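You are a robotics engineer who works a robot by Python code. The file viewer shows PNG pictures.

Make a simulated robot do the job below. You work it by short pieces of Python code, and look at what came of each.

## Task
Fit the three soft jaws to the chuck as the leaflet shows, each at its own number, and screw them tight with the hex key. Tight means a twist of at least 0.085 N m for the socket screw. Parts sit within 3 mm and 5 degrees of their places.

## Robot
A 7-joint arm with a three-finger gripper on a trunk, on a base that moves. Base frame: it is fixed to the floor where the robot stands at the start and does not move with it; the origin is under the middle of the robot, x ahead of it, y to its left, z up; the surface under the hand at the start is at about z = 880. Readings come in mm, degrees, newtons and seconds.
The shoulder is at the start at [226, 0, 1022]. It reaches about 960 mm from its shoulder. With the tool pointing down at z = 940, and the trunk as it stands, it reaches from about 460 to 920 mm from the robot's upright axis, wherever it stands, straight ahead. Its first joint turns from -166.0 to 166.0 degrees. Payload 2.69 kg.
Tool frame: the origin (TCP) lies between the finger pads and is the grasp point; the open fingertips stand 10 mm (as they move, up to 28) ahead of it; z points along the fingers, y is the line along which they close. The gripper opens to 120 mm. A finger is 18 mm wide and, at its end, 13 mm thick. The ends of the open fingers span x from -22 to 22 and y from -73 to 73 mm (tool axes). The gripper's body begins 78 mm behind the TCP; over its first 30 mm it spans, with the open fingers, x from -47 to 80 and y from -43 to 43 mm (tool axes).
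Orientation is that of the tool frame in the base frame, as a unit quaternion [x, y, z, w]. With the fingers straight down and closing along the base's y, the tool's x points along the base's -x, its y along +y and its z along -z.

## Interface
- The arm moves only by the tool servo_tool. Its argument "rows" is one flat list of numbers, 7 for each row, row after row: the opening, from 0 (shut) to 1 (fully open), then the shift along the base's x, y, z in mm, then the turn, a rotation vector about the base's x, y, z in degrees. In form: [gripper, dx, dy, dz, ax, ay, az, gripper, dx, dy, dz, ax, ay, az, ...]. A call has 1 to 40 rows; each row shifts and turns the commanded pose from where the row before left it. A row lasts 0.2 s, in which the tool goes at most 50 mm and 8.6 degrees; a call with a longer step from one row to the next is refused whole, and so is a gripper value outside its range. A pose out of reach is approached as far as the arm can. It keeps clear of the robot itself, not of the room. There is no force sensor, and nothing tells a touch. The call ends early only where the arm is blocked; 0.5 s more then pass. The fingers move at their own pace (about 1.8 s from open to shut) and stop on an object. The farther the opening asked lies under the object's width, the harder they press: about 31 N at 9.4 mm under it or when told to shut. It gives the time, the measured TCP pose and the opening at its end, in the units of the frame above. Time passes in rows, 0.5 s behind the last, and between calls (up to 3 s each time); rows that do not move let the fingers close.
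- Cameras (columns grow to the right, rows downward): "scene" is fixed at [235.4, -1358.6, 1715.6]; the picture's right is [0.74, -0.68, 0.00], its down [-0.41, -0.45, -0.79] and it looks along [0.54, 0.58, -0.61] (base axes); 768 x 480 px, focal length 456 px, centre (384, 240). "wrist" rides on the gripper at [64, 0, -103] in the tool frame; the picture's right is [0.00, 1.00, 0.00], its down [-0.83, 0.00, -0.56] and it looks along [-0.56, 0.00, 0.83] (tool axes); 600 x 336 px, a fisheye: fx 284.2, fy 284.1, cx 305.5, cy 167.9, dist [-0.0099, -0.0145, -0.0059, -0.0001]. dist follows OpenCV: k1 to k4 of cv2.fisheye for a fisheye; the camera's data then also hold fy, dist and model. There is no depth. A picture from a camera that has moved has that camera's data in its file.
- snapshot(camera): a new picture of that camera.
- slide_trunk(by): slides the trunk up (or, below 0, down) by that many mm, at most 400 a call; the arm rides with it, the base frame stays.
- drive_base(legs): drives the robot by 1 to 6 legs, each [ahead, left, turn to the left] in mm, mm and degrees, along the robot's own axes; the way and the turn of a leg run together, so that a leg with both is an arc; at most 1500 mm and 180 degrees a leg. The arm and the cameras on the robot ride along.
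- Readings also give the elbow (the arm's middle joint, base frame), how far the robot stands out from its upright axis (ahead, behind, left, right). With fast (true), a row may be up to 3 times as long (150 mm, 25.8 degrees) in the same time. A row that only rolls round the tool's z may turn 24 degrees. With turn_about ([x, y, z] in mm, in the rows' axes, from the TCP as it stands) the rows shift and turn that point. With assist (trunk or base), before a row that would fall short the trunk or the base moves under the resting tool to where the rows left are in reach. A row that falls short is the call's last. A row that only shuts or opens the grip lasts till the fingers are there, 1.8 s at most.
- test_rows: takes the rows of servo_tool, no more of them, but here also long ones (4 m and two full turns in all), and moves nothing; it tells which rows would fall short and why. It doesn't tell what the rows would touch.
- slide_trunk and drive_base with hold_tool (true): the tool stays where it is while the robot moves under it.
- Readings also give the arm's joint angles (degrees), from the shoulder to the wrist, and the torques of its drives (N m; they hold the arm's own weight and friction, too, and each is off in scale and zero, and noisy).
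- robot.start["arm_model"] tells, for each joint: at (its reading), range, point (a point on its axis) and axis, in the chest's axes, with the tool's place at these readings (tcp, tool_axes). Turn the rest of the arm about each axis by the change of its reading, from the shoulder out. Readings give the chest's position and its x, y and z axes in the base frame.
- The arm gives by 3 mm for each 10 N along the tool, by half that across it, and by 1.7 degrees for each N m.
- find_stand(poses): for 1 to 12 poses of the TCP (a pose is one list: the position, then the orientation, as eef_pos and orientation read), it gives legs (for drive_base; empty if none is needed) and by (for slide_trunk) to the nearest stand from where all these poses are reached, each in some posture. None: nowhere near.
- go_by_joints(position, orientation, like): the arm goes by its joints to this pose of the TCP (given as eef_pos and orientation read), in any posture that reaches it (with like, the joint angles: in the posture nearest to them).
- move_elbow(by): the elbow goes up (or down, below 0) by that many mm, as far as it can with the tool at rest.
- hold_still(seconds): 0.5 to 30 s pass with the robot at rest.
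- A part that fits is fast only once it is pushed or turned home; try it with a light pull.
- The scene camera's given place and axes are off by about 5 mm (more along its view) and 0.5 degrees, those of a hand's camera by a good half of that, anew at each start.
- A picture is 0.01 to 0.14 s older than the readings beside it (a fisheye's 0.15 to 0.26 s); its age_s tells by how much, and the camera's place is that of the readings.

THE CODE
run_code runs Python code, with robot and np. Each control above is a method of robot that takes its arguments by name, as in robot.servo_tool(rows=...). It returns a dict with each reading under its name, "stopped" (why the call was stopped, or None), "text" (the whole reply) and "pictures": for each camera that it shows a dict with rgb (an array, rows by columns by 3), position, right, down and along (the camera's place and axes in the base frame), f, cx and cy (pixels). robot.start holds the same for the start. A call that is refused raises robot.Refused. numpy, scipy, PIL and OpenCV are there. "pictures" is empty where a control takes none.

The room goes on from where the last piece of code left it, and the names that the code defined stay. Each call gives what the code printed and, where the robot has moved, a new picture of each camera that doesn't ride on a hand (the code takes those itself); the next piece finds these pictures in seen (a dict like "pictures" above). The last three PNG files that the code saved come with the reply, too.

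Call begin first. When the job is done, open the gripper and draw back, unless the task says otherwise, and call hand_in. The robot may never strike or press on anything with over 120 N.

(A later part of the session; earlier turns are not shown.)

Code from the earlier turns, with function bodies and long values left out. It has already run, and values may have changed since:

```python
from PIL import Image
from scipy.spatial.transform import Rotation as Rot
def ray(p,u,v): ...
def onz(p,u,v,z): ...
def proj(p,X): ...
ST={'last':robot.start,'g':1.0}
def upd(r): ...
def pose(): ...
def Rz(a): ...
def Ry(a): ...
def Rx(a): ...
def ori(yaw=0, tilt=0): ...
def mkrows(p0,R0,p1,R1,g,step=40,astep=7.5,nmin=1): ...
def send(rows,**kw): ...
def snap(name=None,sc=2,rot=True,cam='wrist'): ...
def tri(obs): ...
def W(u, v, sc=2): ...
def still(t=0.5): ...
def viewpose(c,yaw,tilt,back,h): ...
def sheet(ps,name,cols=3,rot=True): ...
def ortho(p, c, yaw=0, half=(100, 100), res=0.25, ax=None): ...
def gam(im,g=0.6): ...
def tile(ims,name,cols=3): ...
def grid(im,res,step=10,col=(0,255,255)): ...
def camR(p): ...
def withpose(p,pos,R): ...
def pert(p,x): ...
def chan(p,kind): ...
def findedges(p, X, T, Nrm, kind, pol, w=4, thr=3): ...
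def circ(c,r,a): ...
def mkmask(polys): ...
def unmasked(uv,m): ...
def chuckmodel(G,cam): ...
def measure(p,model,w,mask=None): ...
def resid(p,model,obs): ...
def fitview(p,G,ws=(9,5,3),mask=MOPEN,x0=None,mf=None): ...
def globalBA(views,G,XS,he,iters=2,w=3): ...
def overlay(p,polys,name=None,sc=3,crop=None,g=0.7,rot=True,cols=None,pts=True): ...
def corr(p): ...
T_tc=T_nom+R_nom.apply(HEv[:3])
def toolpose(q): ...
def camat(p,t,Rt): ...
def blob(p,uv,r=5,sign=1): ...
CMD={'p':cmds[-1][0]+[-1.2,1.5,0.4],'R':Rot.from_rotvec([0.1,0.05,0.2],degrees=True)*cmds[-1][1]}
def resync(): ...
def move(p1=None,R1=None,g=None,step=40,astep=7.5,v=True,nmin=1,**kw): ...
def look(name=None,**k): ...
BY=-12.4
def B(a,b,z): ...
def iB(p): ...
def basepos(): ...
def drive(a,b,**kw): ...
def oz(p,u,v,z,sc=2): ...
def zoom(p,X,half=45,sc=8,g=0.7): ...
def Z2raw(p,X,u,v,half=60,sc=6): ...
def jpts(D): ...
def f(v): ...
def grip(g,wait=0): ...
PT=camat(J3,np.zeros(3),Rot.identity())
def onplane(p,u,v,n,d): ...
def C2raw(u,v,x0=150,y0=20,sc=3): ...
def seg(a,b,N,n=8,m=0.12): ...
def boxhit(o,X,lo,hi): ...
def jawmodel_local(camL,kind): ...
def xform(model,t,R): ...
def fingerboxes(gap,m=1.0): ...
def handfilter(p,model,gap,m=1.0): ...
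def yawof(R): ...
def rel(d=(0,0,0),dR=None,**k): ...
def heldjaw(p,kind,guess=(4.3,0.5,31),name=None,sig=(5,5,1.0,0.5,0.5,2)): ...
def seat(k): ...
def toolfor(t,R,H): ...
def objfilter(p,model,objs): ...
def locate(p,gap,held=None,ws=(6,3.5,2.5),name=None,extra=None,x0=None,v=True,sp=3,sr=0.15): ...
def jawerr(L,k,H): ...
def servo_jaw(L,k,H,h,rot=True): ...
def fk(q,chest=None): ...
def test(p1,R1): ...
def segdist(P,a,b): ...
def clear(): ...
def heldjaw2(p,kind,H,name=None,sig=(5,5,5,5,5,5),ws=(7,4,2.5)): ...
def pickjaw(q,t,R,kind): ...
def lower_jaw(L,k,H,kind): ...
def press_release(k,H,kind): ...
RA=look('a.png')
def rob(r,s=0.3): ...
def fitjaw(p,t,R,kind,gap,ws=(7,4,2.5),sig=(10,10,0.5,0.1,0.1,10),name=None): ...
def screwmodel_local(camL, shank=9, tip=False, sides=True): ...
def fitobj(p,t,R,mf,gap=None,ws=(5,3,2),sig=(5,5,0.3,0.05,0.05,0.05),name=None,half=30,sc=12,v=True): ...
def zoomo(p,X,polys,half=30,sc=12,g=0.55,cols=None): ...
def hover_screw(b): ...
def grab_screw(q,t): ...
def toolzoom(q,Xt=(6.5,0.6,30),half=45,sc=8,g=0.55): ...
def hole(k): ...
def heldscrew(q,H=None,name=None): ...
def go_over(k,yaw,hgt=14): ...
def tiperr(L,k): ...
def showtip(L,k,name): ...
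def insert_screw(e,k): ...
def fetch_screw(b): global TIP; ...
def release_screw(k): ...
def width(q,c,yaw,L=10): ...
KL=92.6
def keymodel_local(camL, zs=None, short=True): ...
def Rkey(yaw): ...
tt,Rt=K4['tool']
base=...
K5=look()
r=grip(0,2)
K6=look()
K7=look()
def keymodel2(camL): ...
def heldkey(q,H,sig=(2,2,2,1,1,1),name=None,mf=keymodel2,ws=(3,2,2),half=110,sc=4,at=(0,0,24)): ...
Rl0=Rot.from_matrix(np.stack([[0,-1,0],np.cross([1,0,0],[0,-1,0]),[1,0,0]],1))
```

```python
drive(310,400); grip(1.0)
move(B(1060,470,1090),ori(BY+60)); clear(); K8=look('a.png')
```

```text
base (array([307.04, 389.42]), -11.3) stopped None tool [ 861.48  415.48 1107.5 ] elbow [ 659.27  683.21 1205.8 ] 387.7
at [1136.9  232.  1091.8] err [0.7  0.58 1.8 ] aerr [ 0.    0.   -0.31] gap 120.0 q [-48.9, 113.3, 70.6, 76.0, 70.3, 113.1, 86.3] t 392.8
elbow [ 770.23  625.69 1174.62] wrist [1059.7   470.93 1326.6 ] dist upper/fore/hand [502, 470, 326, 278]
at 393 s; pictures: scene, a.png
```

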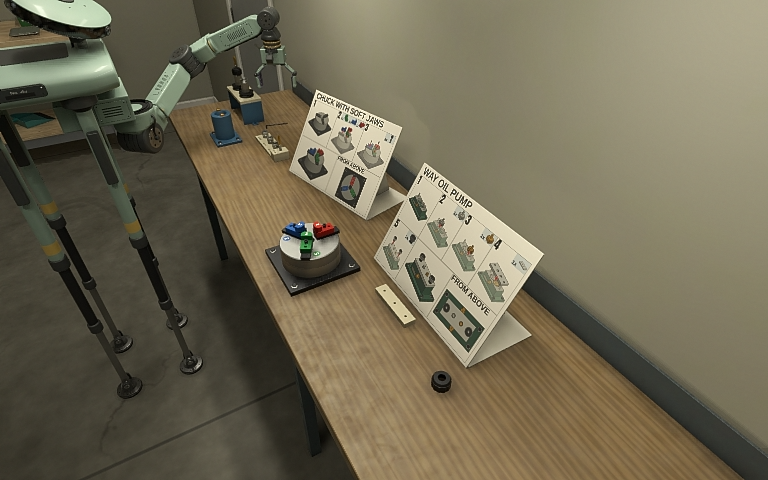

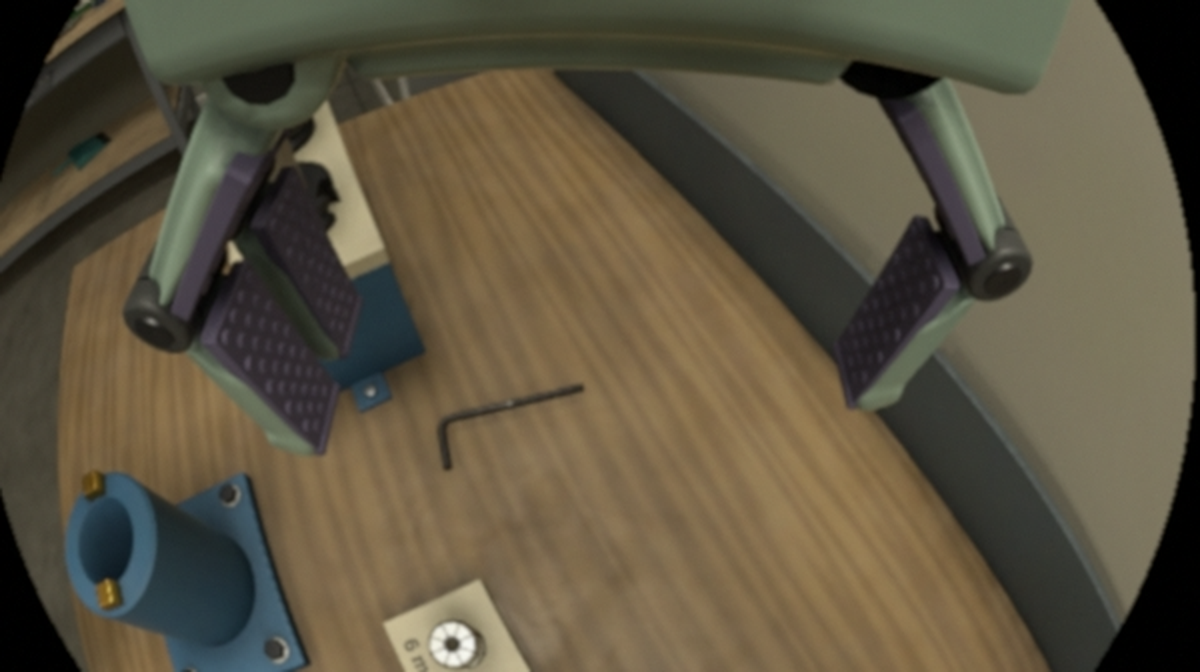

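```python
kt=oz(K8,583,388,882.2); kc=oz(K8,441,421,882.2); ks=oz(K8,447,468,882.2); d=kc-kt; kyaw=np.degrees(np.arctan2(d[1],d[0]))
print(iB(kt),iB(kc),iB(ks),np.linalg.norm(d),kyaw-BY)
def keyyaw(R): return np.degrees(np.arctan2(*R.apply([0,0,1])[1::-1]))
kc,Rk=fitobj(K8,kc,Rkey(kyaw),keymodel_local,sig=(5,5,0.1,0.02,0.02,5)); kyaw=keyyaw(Rk); print(iB(kc),kyaw-BY)
Rp=ori(kyaw+180); tp=kc-Rp.apply([31,0.6,0]); print(iB(tp))
grip(40/120)
move([tp[0],tp[1],1050],Rp); clear()
move([tp[0],tp[1],950],Rp); clear(); K9=look('a.png')
kc,Rk=fitobj(K9,kc,Rk,keymodel_local,gap=40,sig=(5,5,0.1,0.02,0.02,5)); kyaw=keyyaw(Rk); print(iB(kc),kyaw-BY)
```

```text
[1108.72  565.86  882.2 ] [1020.16  588.18  882.2 ] [1011.18  557.53  882.2 ] 91.32768453868994 165.85289343072193
fit dx [-0.7   0.53 -0.   -0.    0.    0.19] med 0.14 mean 0.12 67
[1019.36  588.54  882.2 ] 166.0414962034131
[1049.3   580.48  882.2 ]
at [1147.6  341.5 1051.2] err [-1.87 -0.12  1.2 ] aerr [-0.03 -0.11 -0.46] gap 39.7 q [-59.8, 108.2, 71.1, 77.7, 75.2, 111.5, 171.7] t 397.1
elbow [ 729.36  675.98 1145.93] wrist [1048.58  580.27 1286.61] dist upper/fore/hand [507, 542, 409, 387]
at [1150.   341.2  950.8] err [ 0.53 -0.42  0.8 ] aerr [ 0.2  -0.16 -0.24] gap 39.7 q [-62.9, 100.1, 76.3, 87.5, 80.4, 103.9, 168.4] t 398.2
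elbow [ 721.09  698.6  1094.05] wrist [1049.57  578.63 1186.55] dist upper/fore/hand [507, 547, 387, 386]
fit dx [ 0.54  0.99  0.01 -0.   -0.   -0.26] med 0.2 mean -0.23 66
[1019.67  589.63  882.21] 165.77772487410644
at 399 s; pictures: scene, a.png
```

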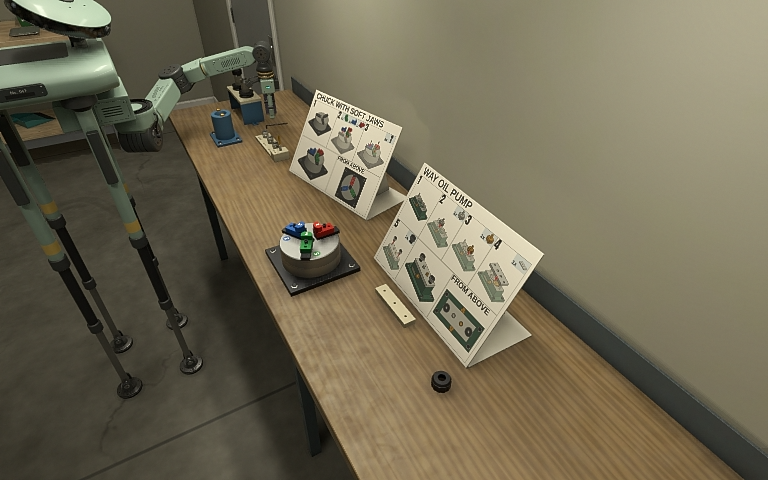

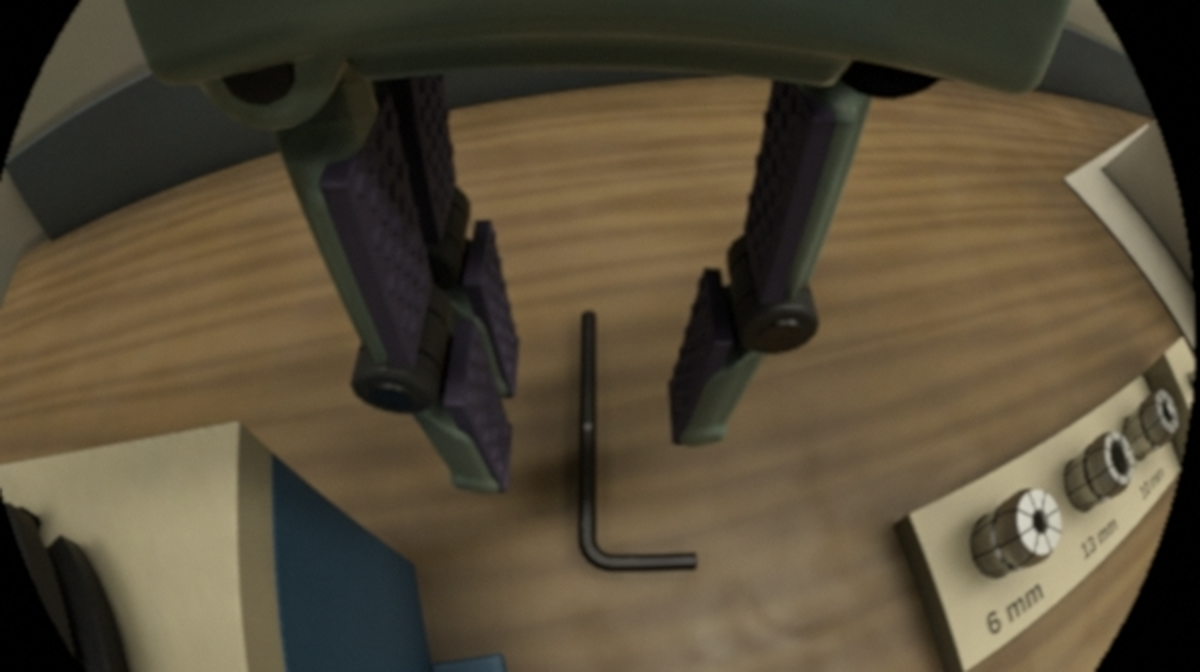

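```python
def touch(maxn=8,dz=-1,thr=1.0):
    base=np.mean([still(0.5)['joint torques'] for i in range(2)],0); z=[]
    for i in range(maxn):
        r=rel([0,0,dz],v=False); tq=np.array(r['joint torques'])-base; f=force(tq)
        print(round(CMD['p'][2],1),r['eef_pos'][2],tq[:4],'Fz',round(f,1))
        if f>thr*3.5: return True
    return False
def force(dtq):
    P,A=fk(ST['last']['joint angles']); J=np.array([np.cross(A[i],(P[7]-P[i])/1000)[2] for i in range(7)])
    return float(-(J@dtq)/(J@J))
grip(13/120)
Rp=ori(kyaw+180); tp=kc-Rp.apply([31,0.6,0]); tp[2]=912
rel(tp-K9['tool'][0],Rp*K9['tool'][1].inv(),step=10); K4=look()
t,R=fitobj(K4,kc,Rk,keymodel_local,gap=13,sig=(5,5,0.1,0.02,0.02,5)); tt,Rt=K4['tool']; h=Rt.inv().apply(t-tt); print(h,Rt.inv().apply(R.apply([0,0,1]))*100)
rel(Rt.apply([0,h[1]-0.8,0]),v=False)
touch()
```

```text
at [1149.3  341.9  912.1] err [-0.81 -1.06  0.73] aerr [ 0.19 -0.17 -0.21] gap 12.6 q [-63.9, 97.2, 78.8, 89.9, 82.8, 101.1, 168.0] t 400.7
fit dx [-0.17 -1.13  0.    0.    0.   -0.04] med 0.08 mean -0.03 55
[29.68  0.35 29.96] [100.     0.08  -0.05]
910.4 911.3 [ 0.04 -0.38  0.15  0.21] Fz 0.7
909.4 911.4 [-0.08 -0.09 -0.11 -0.04] Fz -0.0
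908.4 909.3 [-0.37 -0.31  0.13  0.28] Fz 0.6
907.4 909.0 [-0.05 -0.61  0.15  0.2 ] Fz 1.0
906.4 907.2 [-0.1  -0.27  0.01  0.4 ] Fz 0.4
905.4 906.8 [-0.1  -1.11  0.76 -0.01] Fz 2.4
904.4 906.8 [-0.21 -2.2   1.83  0.39] Fz 5.3
at 405 s; pictures: scene
```

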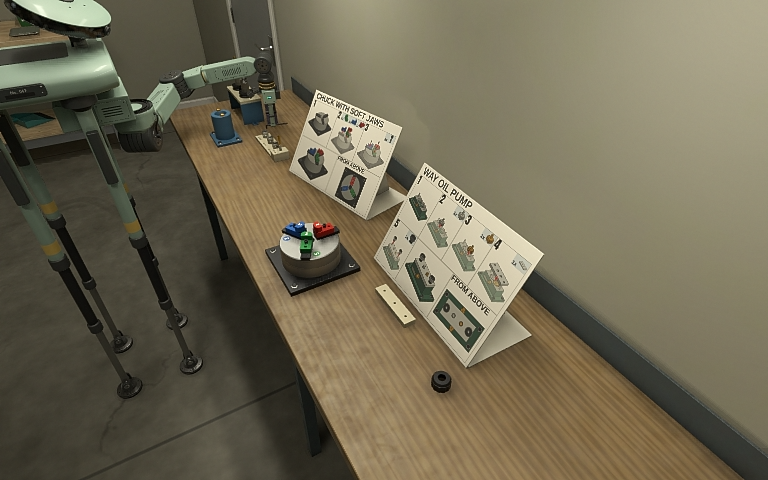

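```python
KA=[look()]
r=grip(2.5/120,3); print(r['finger_gap'],r['joint torques']); KA.append(look())
rel([0,0,6],step=1.5,v=False); KA.append(look())
for i in range(3): still(3); KA.append(look())
print([x['gap'] for x in KA])
for x in KA: HK=heldkey(x,(np.array([30,0.6,25.0]),Rl0),sig=(2,2,3,2,0.1,2))
tile([toolzoom(x,(0,0,24),100,3) for x in KA],'a.png',3)
```

```text
6.3 [0.58, 19.29, -8.01, 1.12, 0.0, 0.03, 0.05]
[12.5, 6.3, 6.3, 6.3, 6.3, 6.3]
fit dx [-0.5  -0.1   1.33  0.12  0.01  0.13] med 0.05 mean -0.0 74
corner [29.5   0.5  26.33] axis [100.     0.22  -0.01] short [   0.22 -100.     -0.22] tip [-63.1    0.3   26.34]
fit dx [-0.49  0.42  0.55  0.23  0.    0.25] med 0.11 mean 0.1 71
corner [29.51  1.02 25.55] axis [100.     0.44  -0.  ] short [   0.44 -100.     -0.39] tip [-63.09   0.61  25.55]
fit dx [-0.42  0.42  0.43  0.41  0.    0.25] med 0.17 mean 0.1 69
corner [29.58  1.02 25.43] axis [100.     0.43  -0.  ] short [   0.43 -100.     -0.72] tip [-63.02   0.62  25.44]
fit dx [-0.45  0.35  0.51  0.56  0.    0.23] med 0.15 mean 0.09 70
corner [29.55  0.95 25.51] axis [100.     0.39  -0.  ] short [  0.39 -99.99  -0.97] tip [-63.04   0.59  25.51]
fit dx [-0.46  0.37  0.57  0.77  0.    0.25] med 0.12 mean 0.07 68
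corner [29.54  0.97 25.57] axis [100.     0.43  -0.  ] short [  0.43 -99.99  -1.35] tip [-63.06   0.57  25.57]
fit dx [-0.47  0.35  0.58  0.73  0.    0.24] med 0.15 mean 0.08 70
corner [29.53  0.95 25.58] axis [100.     0.42  -0.  ] short [  0.42 -99.99  -1.28] tip [-63.07   0.57  25.59]
at 420 s; pictures: scene, a.png
```

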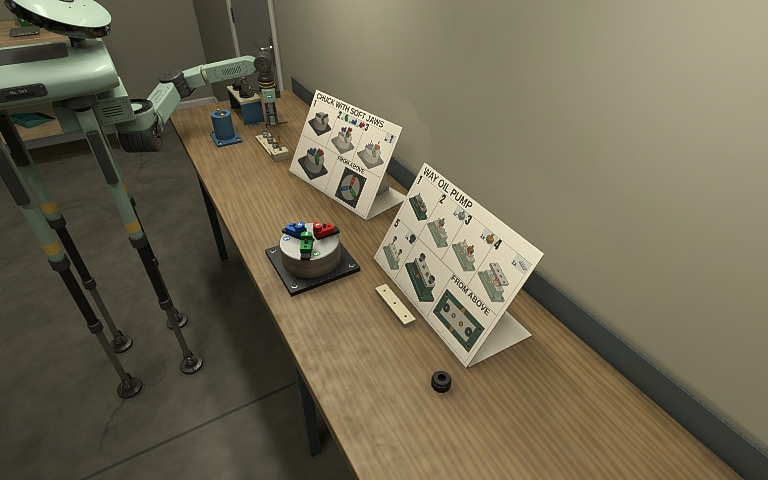

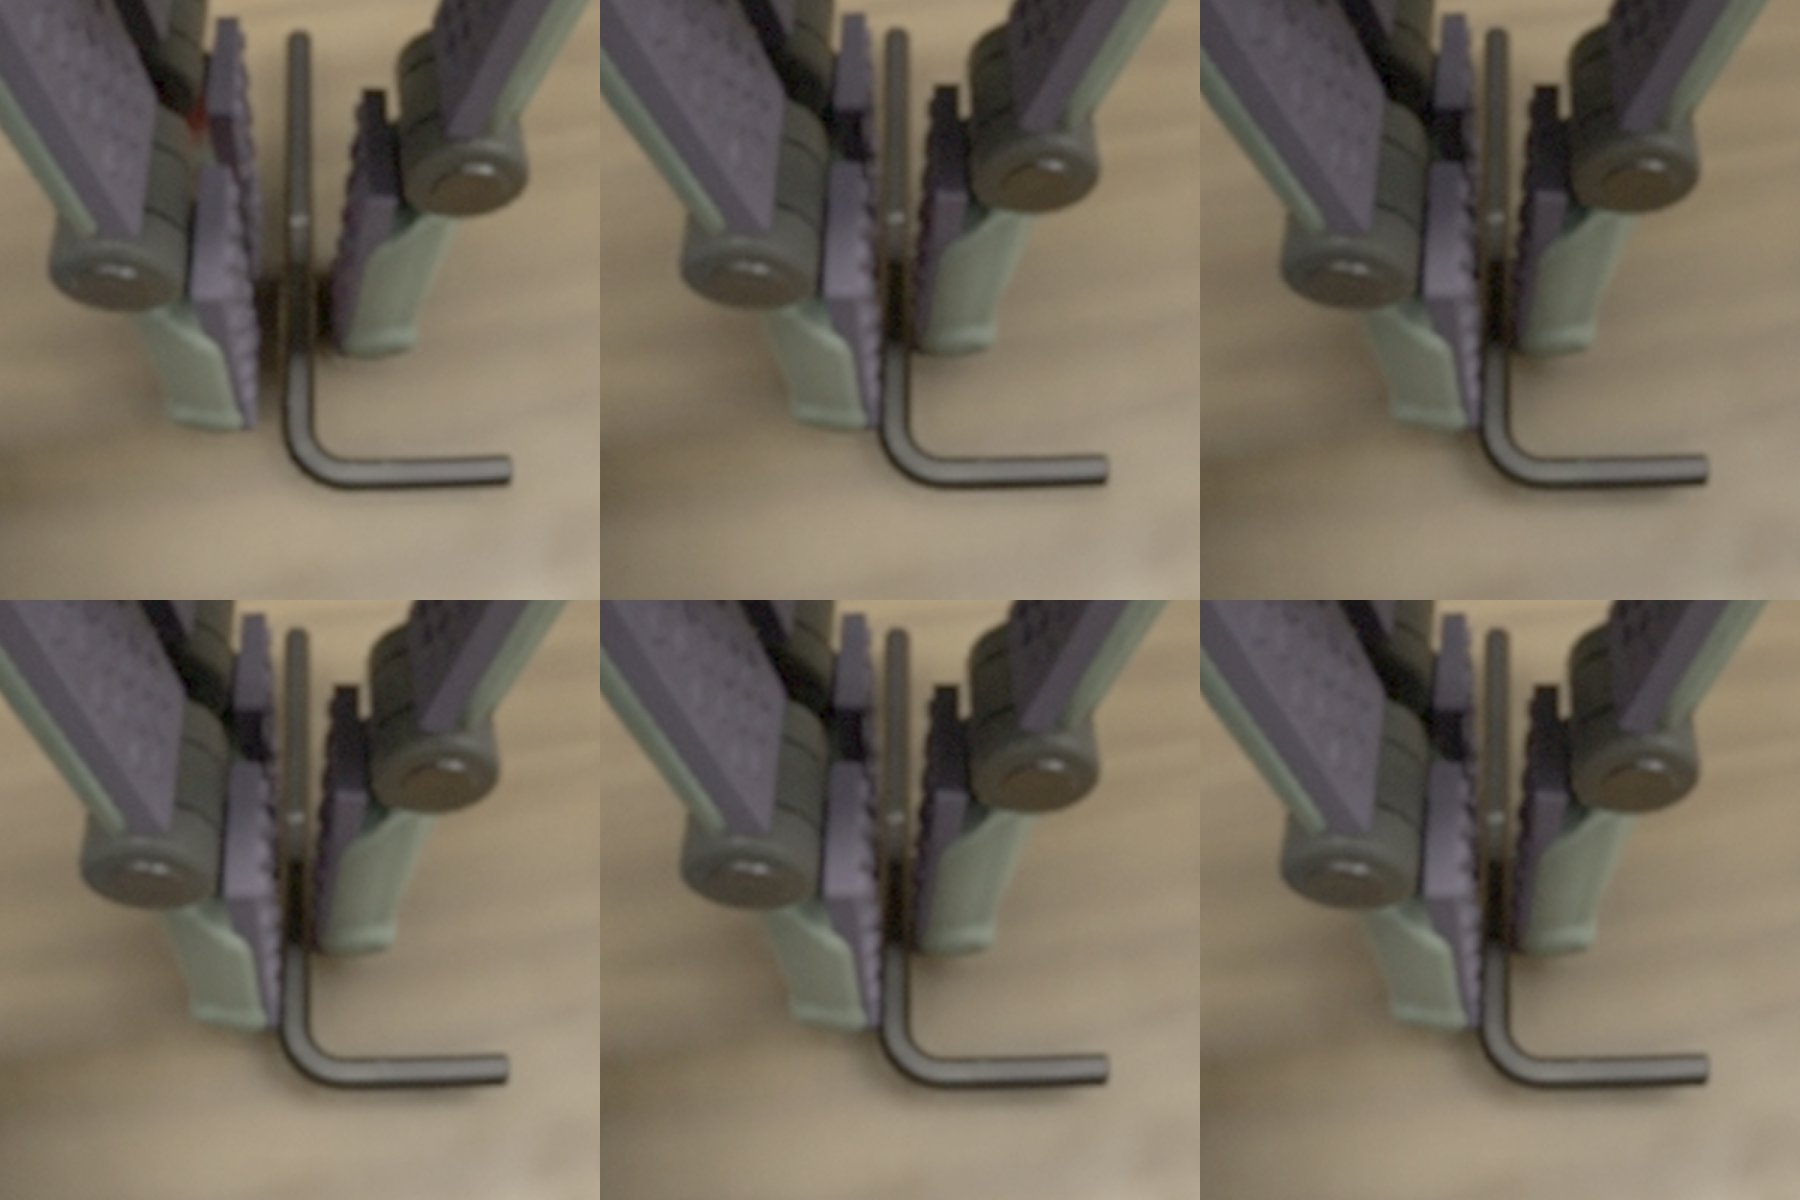

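```python
X,r=tri([(K9,*W(908,517)),(K8,*W(481,580)),(RA,*W(699,431))]); print(iB(X),r); zb=X[2]
X,r=tri([(K8,*W(384,622)),(RA,*W(690,517))]); print(iB(X),r)
X,r=tri([(K9,*W(1038,522)),(K8,*W(453,645)),(RA,*W(748,456))]); print('collet top',iB(X),r)
print('foot',iB(oz(K9,895,523,879.7)))
tile([grid(gam(ortho(q,B(975,480,zb),BY,half=(70,70),res=0.2)),0.2,10) for q in (RA,K8,K9)],'a.png',3)
```

```text
[1000.56  485.3   889.8 ] [1.6  0.24 0.77]
[940.74 485.2  891.55] [1.03 0.93]
collet top [975.77 455.85 916.53] [0.5  0.32 0.35]
foot [1000.51  485.38  879.7 ]
at 420 s; pictures: none, as the robot has not moved
```

```python
HK=(np.array([29.55,0.95,25.5]),Rl0)
off=np.mean([x['tool'][0]-x['cmd'][0] for x in KA[2:]],0); print(off); CMD['p']=CMD['p']+off
Rkt=Rot.from_rotvec(np.radians(7.4)*B(0,1,0))*Rkey(BY+180); print(iB(Rkt.apply([0,0,1])),iB(Rkt.apply([1,0,0])))
tp,Rp=toolfor(B(995,479,894.9),Rkt,HK); print(iB(tp))
rel([0,0,8],step=4,v=False)
move(tp+B(12,6,7),Rp,step=12,astep=2.5); KB=look()
t,R,tip=heldkey(KB,HK,sig=(2,2,3,3,0.1,2)); tt,Rt=KB['tool']; print('corner now',iB(tt+Rt.apply(t)),KB['gap'],tt-CMD['p'])
overlay(KB,[np.array([B(1000.5,b,891) for b in np.arange(400,486,3.)]+[B(a,485.3,891) for a in np.arange(941,1001,3.)])],'a.png',sc=3,crop=(100,30,500,336))
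```

```text
[-0.94 -1.44  1.67]
[-0.99  0.    0.13] [-0. -1.  0.]
[1027.59  478.05  916.38]
at [1120.9  249.7  923.1] err [ 1.62  0.18 -0.28] aerr [ 0.13  0.08 -0.03] gap 6.3 q [-54.6, 103.9, 83.6, 90.0, 71.6, 102.2, 143.7] t 422.8
fit dx [-0.02  0.1   0.19  0.82 -0.01  0.28] med 0.19 mean 0.2 71
corner [29.53  1.05 25.69] axis [100.     0.49   0.02] short [  0.49 -99.99  -1.42] tip [-63.07   0.6   25.68]
corner now [1006.69  485.63  901.25] 6.3 [-0.17  0.5  -0.52]
at 423 s; pictures: scene, a.png
```

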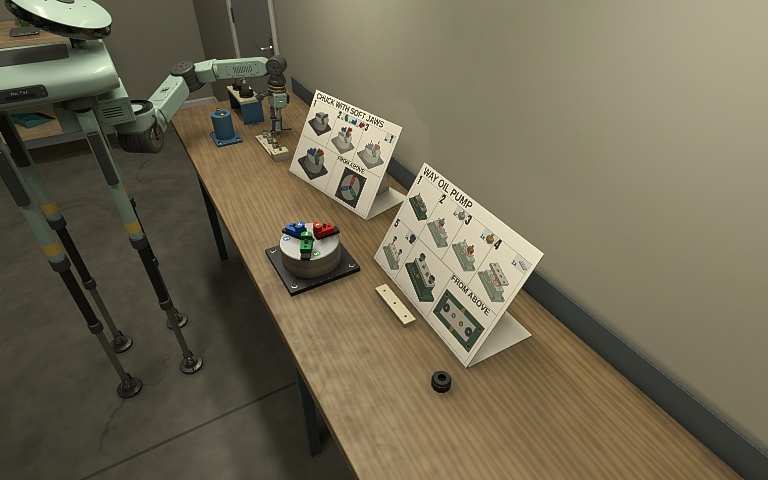

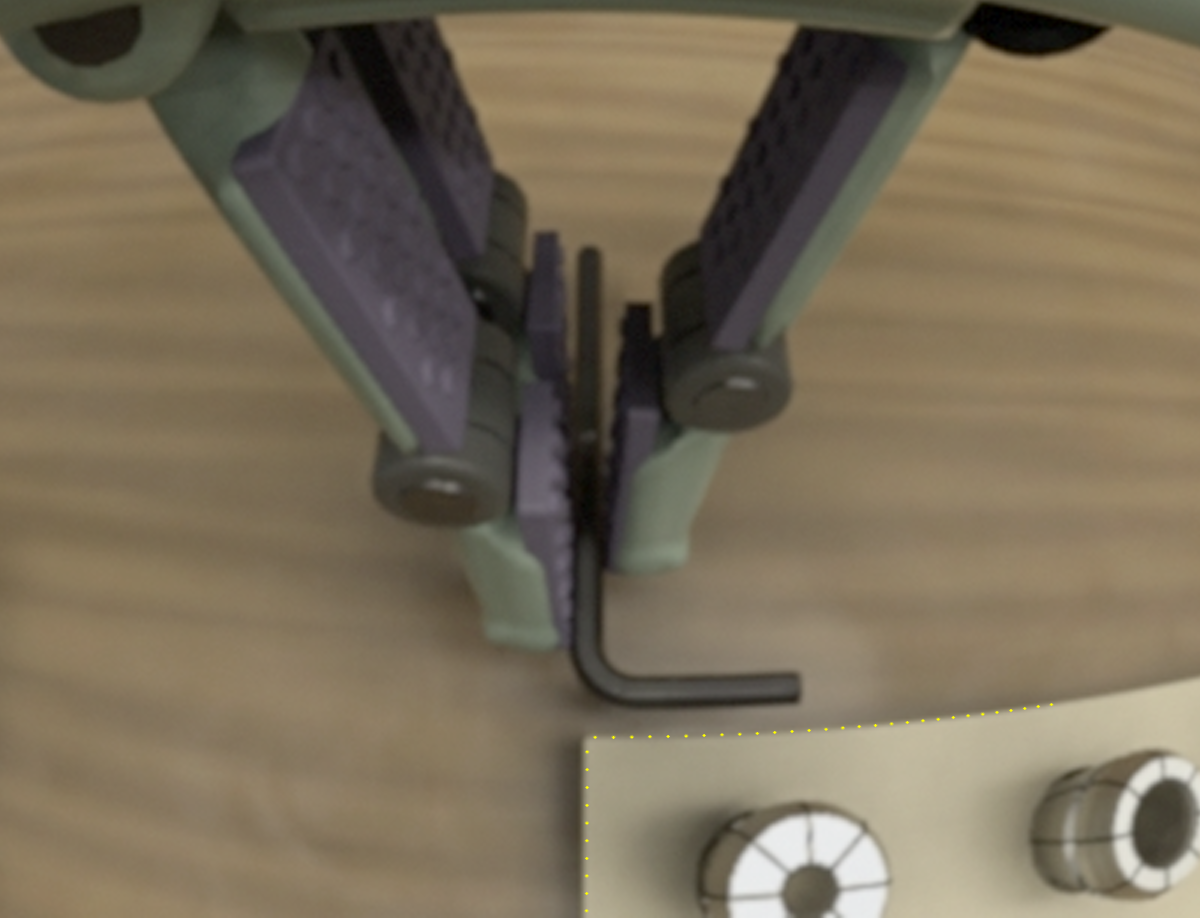

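```python
move(tp+B(0.6,0,4),Rp,step=6,v=False); move(tp+B(0.6,0,0.3),Rp,step=2,v=False); KB=look()
grip(16/120); KC=look(); rel([0,0,12],step=4,v=False); KD=look()
tile([toolzoom(x,(0,0,24),110,3) for x in (KB,KC,KD)],'a.png',3)
for x in (KC,KD):
    t,R=fitobj(x,B(995.5,479,894.2),Rkt,keymodel2,sig=(5,5,1,0.5,0.5,5)); print(iB(t),iB(R.apply([0,0,1]))*100,iB(R.apply([1,0,0]))*100,iB(t+R.apply([0,0,-KL])))
```

```text
fit dx [ 0.22  1.26 -1.13  0.12  0.3  -0.26] med 0.2 mean 0.23 69
[995.44 480.28 893.07] [-99.09   0.44  13.43] [  -0.45 -100.     -0.09] [1087.2   479.87  880.63]
fit dx [ 0.54  1.07 -1.26  0.14  0.45 -0.22] med 0.15 mean 0.16 72
[995.79 480.16 892.94] [-99.06   0.37  13.69] [  -0.38 -100.     -0.06] [1087.52  479.81  880.26]
at 428 s; pictures: scene, a.png
```

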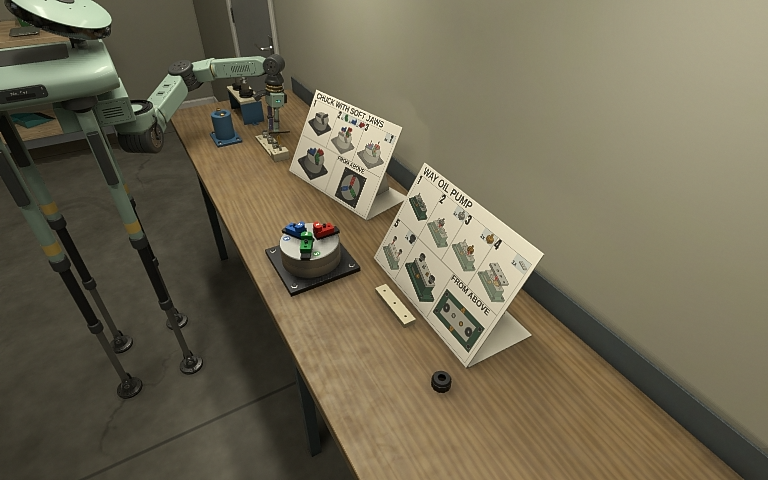

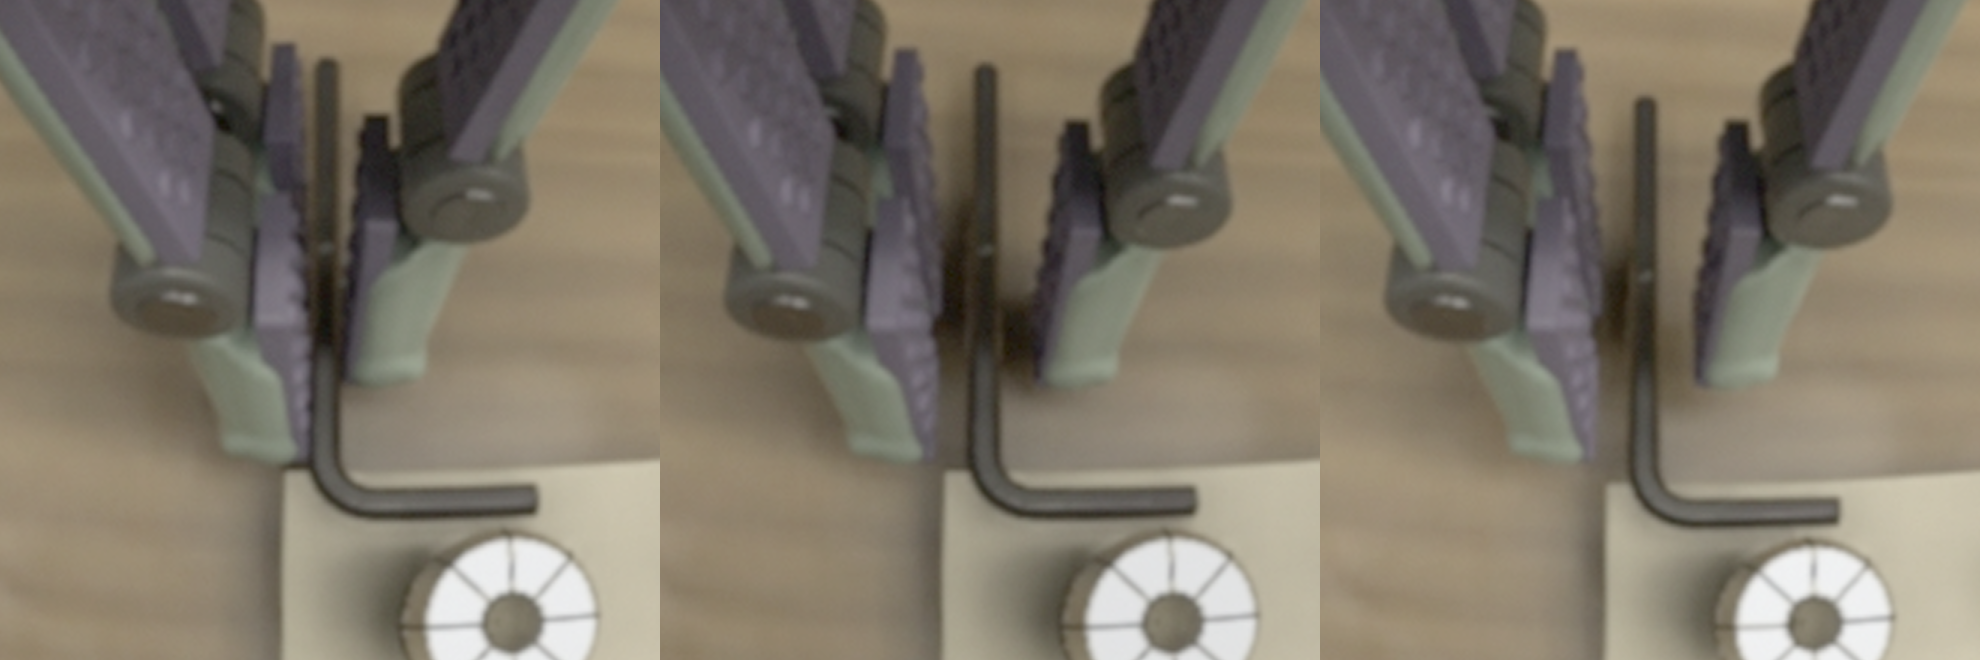

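```python
Rp=ori(BY-0.2)
move(B(1027.5,479.3,922),Rp,step=6,v=False); move(B(1027.5,479.3,908.2),Rp,step=4); KE=[look()]
r=grip(0,3); print(r['finger_gap']); KE.append(look())
rel([0,0,5],step=1.5,v=False); rel(B(20,15,4),step=6,v=False); KE.append(look())
for i in range(3): still(4); KE.append(look())
print([x['gap'] for x in KE])
H0=(np.array([32,0.8,15.0]),Ry(7.3)*Rl0); print(H0[1].apply([0,0,1]))
for x in KE: h=heldkey(x,H0,sig=(2,2,2,10,1,2))
tile([toolzoom(x,(0,0,24),110,3) for x in KE],'a.png',3)
```

```text
at [1107.1  248.2  908.4] err [0.65 0.72 0.2 ] aerr [-0.11  0.01 -0.14] gap 15.7 q [-60.2, 102.5, 82.1, 100.5, 76.2, 95.3, 139.8] t 429.9
6.1
[15.7, 6.1, 6.1, 6.1, 6.1, 6.1]
[ 0.99  0.   -0.13]
fit dx [-1.26 -1.47  2.5  -3.18 -0.3   0.01] med 0.18 mean 0.23 73
corner [30.74 -0.67 17.5 ] axis [ 99.26  -0.67 -12.16] short [  0.01 -99.85   5.55] tip [-61.17  -0.05  28.76]
fit dx [-1.36 -0.53  2.81 -3.6  -0.44  0.26] med 0.31 mean 0.43 74
corner [30.64  0.27 17.81] axis [ 99.29  -0.32 -11.93] short [  0.44 -99.8    6.28] tip [-61.3    0.57  28.86]
fit dx [-1.14  0.85  2.24 -0.57 -0.27  0.84] med 0.19 mean 0.25 67
corner [30.86  1.65 17.24] axis [ 99.24   1.34 -12.24] short [  1.47 -99.98   1.  ] tip [-61.04   0.41  28.58]
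fit dx [-1.15  0.92  2.3  -0.44 -0.27  0.87] med 0.2 mean 0.26 66
corner [30.85  1.72 17.3 ] axis [ 99.24   1.41 -12.24] short [  1.52 -99.99   0.77] tip [-61.05   0.41  28.63]
fit dx [-1.11  0.96  2.25 -0.23 -0.27  0.88] med 0.21 mean 0.25 66
corner [30.89  1.76 17.25] axis [ 99.24   1.47 -12.24] short [  1.53 -99.99   0.4 ] tip [-61.01   0.4   28.59]
fit dx [-1.1   0.89  2.25 -0.35 -0.28  0.85] med 0.2 mean 0.25 67
corner [30.9   1.69 17.25] axis [ 99.24   1.39 -12.22] short [  1.47 -99.99   0.62] tip [-61.     0.41  28.57]
at 449 s; pictures: scene, a.png
```

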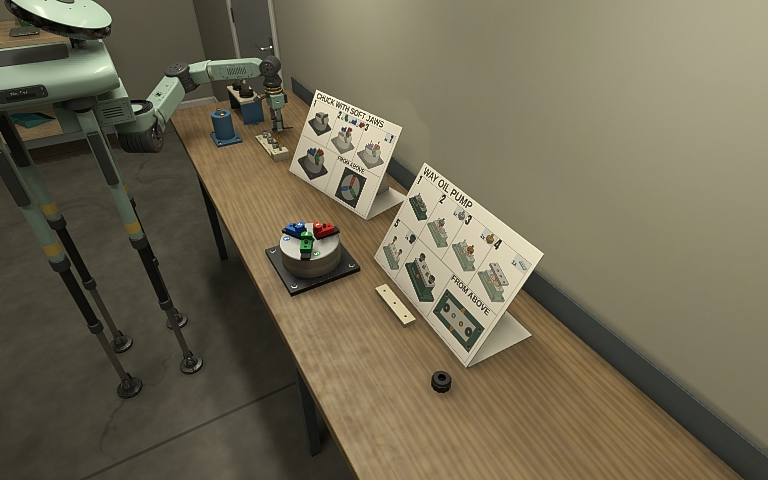

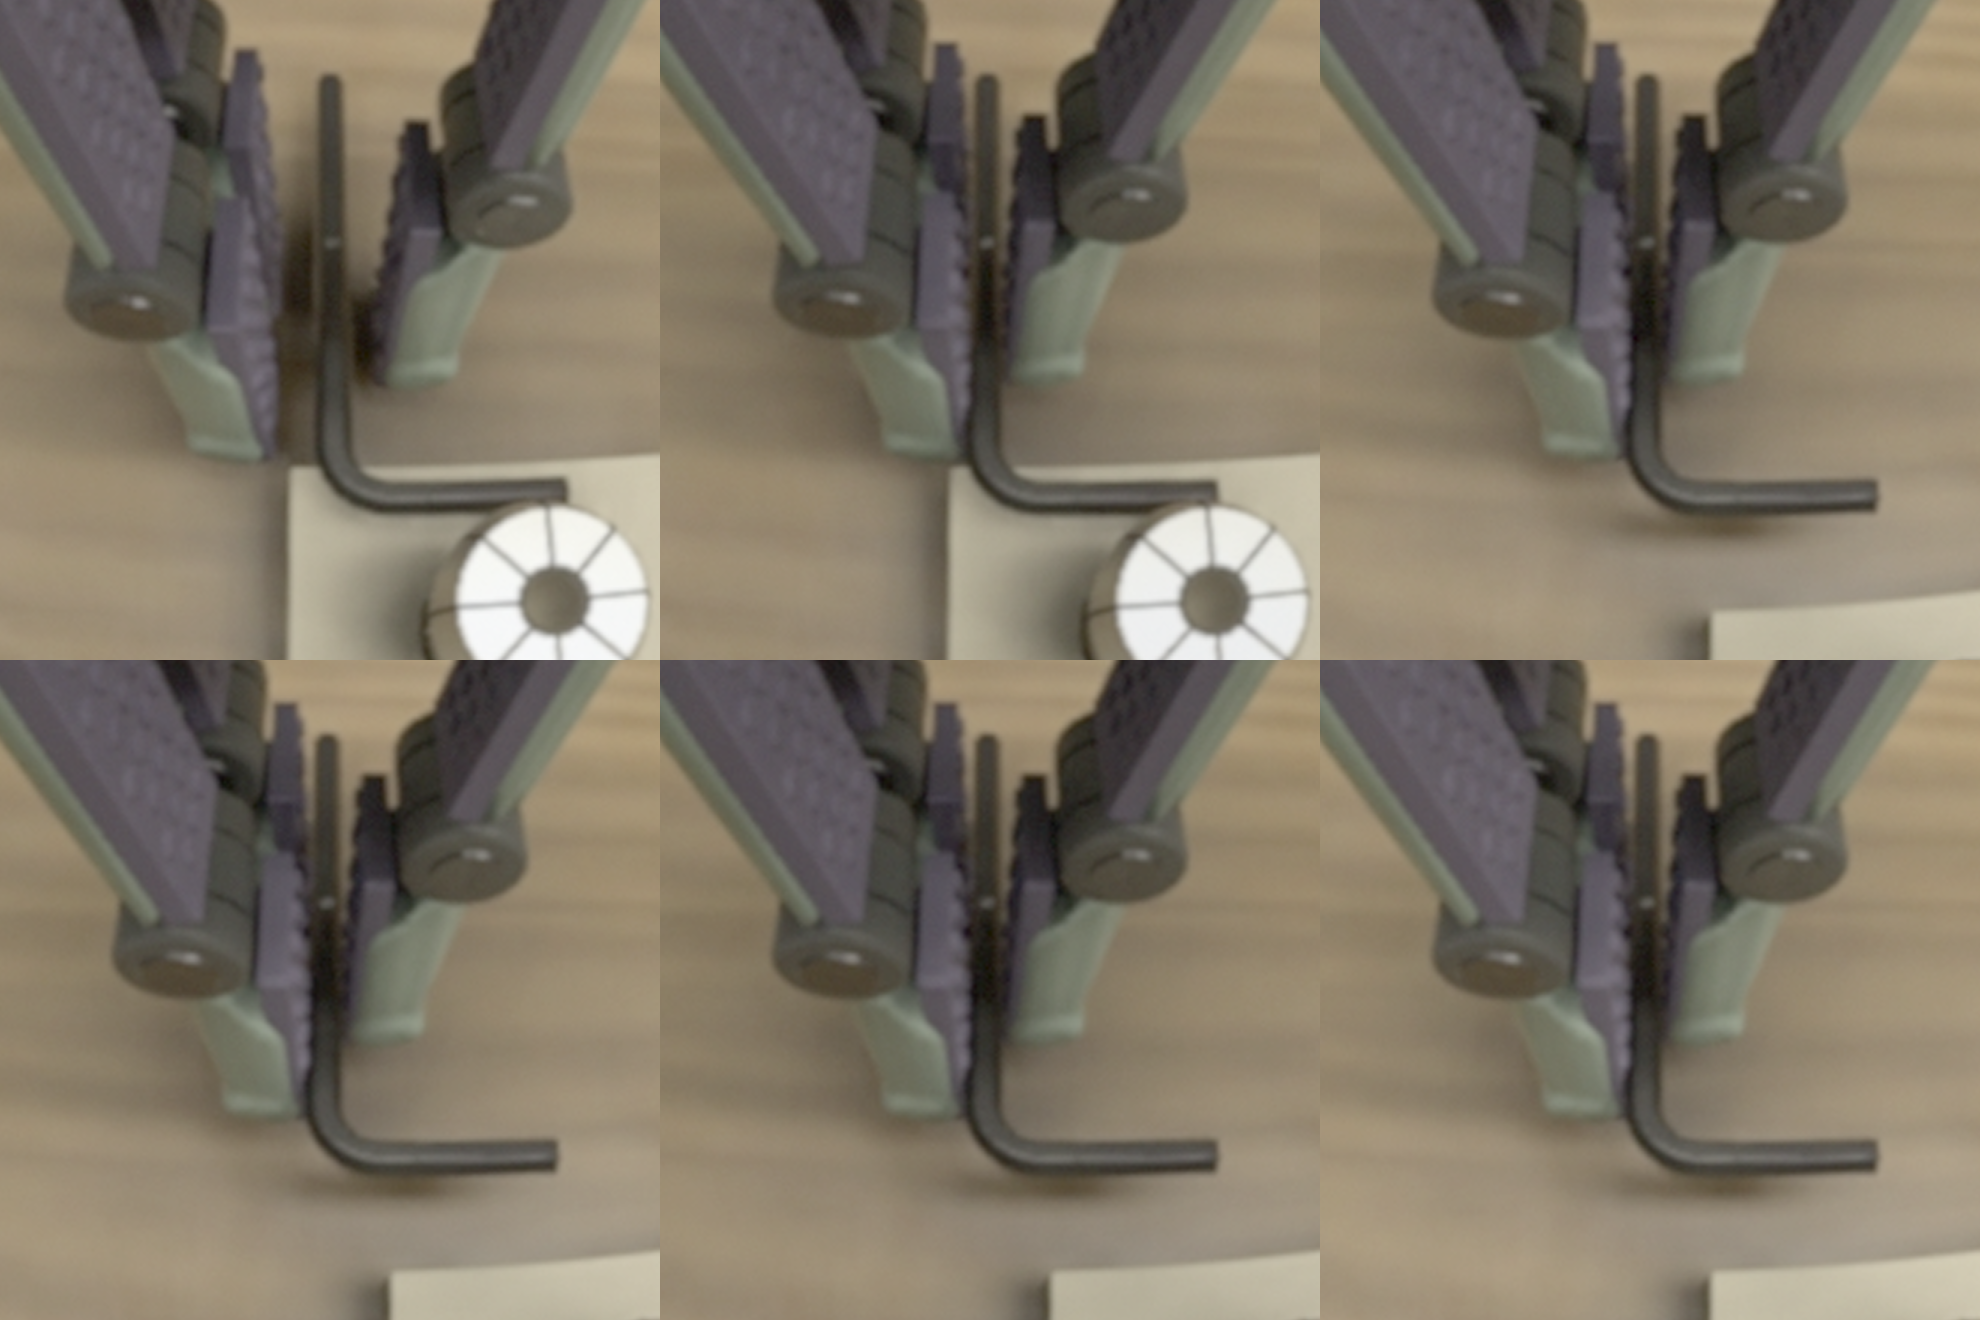

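```python
HK=(h[0],h[1])
def held_ok():
    g=ST['last']['finger_gap']
    if g<4: raise RuntimeError('key lost, gap %s'%g)
move(B(1060,490,960),step=10); held_ok()
move(B(1040,460,1080),ori(BY+25),step=20,astep=4); held_ok()
move(B(860,400,1100),ori(BY+70),step=25,astep=5); held_ok()
q=look(); h=heldkey(q,HK,sig=(2,2,2,10,1,2))
drive(190,-220); held_ok()
q=look('a.png'); h=heldkey(q,HK,sig=(2,2,2,10,1,2))
```

```text
at [1141.7  251.   960.9] err [1.21 0.05 0.9 ] aerr [-0.11  0.01 -0.14] gap 6.1 q [-55.8, 105.9, 79.8, 89.2, 73.9, 99.9, 145.4] t 450.0
at [1114.7  226.7 1079.8] err [ 0.18  0.76 -0.2 ] aerr [ 0.01 -0.11  0.03] gap 6.1 q [-53.2, 117.3, 74.4, 82.4, 63.8, 107.3, 119.1] t 451.8
at [ 927.   205.8 1098.5] err [ 1.17 -0.2  -1.5 ] aerr [-0.11  0.2  -0.37] gap 6.1 q [-70.8, 119.6, 54.3, 114.0, 46.9, 105.1, 52.6] t 454.4
fit dx [-0.55 -0.2   1.56 -1.16 -0.56  0.04] med 0.16 mean 0.11 74
corner [30.34  1.49 18.82] axis [ 99.36   1.21 -11.27] short [  1.52 -99.95   2.66] tip [-61.66   0.37  29.26]
base (array([ 196.22, -220.  ]), -10.6) stopped None tool [ 746.39 -205.72 1098.4 ] elbow [ 541.6    67.68 1218.3 ] 460.2
fit dx [-0.48 -0.57  1.52 -1.23 -0.61 -0.24] med 0.11 mean 0.14 67
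corner [30.42  1.12 18.77] axis [ 99.37   0.72 -11.19] short [  1.04 -99.96   2.78] tip [-61.6    0.45  29.14]
at 461 s; pictures: scene, a.png
```

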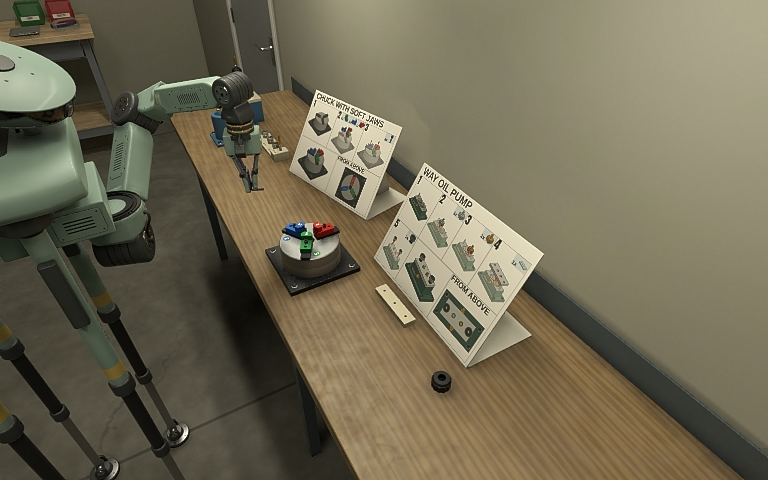

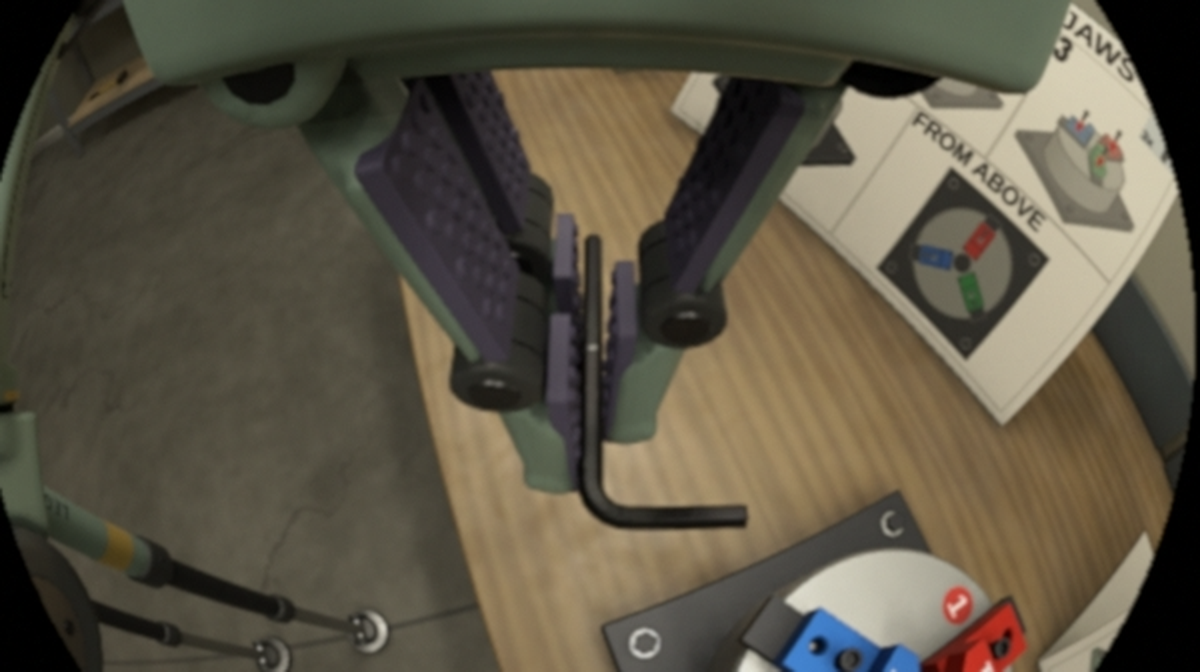

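```python
HK=(h[0],h[1]); Kq0=q
def ohole(k):
    ts,Rs=seat(k); return ts+Rs.apply([-13.0,0,15.5])
for y in (0,15,30):
    tp,Rp=toolfor(ohole(1)+[0,0,KL+45],Rz(BY+y),HK); print(y,iB(tp),iB(Rp.apply([0,0,1])),test(tp,Rp)['text'])
tp,Rp=toolfor(ohole(1)+[0,0,KL+45],Rz(BY+15),HK)
move(B(800,-230,1105),ori(BY+105,-30),step=20,astep=5); held_ok(); clear()
```

```text
0 [ 807.99 -270.85 1092.27] [ 0.03 -0.99 -0.11] every row is in reach
15 [ 802.27 -271.53 1092.27] [ 0.28 -0.95 -0.11] every row is in reach
30 [ 796.91 -273.67 1092.27] [ 0.52 -0.85 -0.11] every row is in reach
at [ 730.7 -396.3 1107. ] err [-1.25  0.12  2.  ] aerr [-0.02 -0.02 -0.16] gap 6.1 q [-75.1, 109.1, 55.6, 111.9, 44.0, 84.8, 25.2] t 463.1
elbow [ 526.42  105.24 1157.72] wrist [ 767.97 -116.91 1309.85] dist upper/fore/hand [521, 482, 427, 325]
at 463 s; pictures: scene
```

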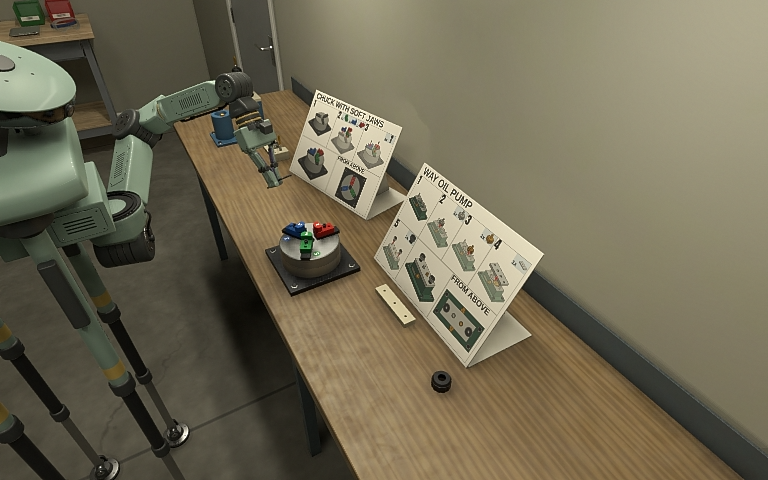

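```python
move(tp,Rp,step=20,astep=5); held_ok(); clear()
q=look('b.png'); L=locate(q,6,name='a.png'); h=heldkey(q,HK,sig=(2,2,2,10,1,2),name='c.png')
```

```text
at [ 724.4 -438.5 1094.9] err [-0.84 -1.03  2.63] aerr [ 0.2  -0.26  0.29] gap 6.1 q [-81.0, 68.8, 60.1, 130.4, 48.1, 51.2, 31.4] t 465.8
elbow [495.6  122.32 907.53] wrist [ 732.7   -49.12 1120.25] dist upper/fore/hand [474, 399, 354, 298]
Traceback (most recent call last):
  File "code83", line 3, in <module>
    q=look('b.png'); L=locate(q,6,name='a.png'); h=heldkey(q,HK,sig=(2,2,2,10,1,2),name='c.png')
                       ~~~~~~^^^^^^^^^^^^^^^^^^
  File "code26", line 29, in locate
    x=least_squares(f,x,loss='soft_l1',f_scale=0.3).x
      ~~~~~~~~~~~~~^^^^^^^^^^^^^^^^^^^^^^^^^^^^^^^^
  File "code26", line 28, in <lambda>
    f=lambda x:np.r_[resid(pert(p,x),m,obs),0.3*x[:3]/sp*2,0.3*x[3:]/sr*2]
                     ~~~~~^^^^^^^^^^^^^^^^^
  File "code11", line 75, in resid
    return np.concatenate([((proj(p,m[0])-e)*n).sum(1)[ok] for m,(e,n,ok) in zip(model,obs)])
           ~~~~~~~~~~~~~~^^^^^^^^^^^^^^^^^^^^^^^^^^^^^^^^^^^^^^^^^^^^^^^^^^^^^^^^^^^^^^^^^^^^
ValueError: need at least one array to concatenate
at 466 s; pictures: scene, b.png
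```

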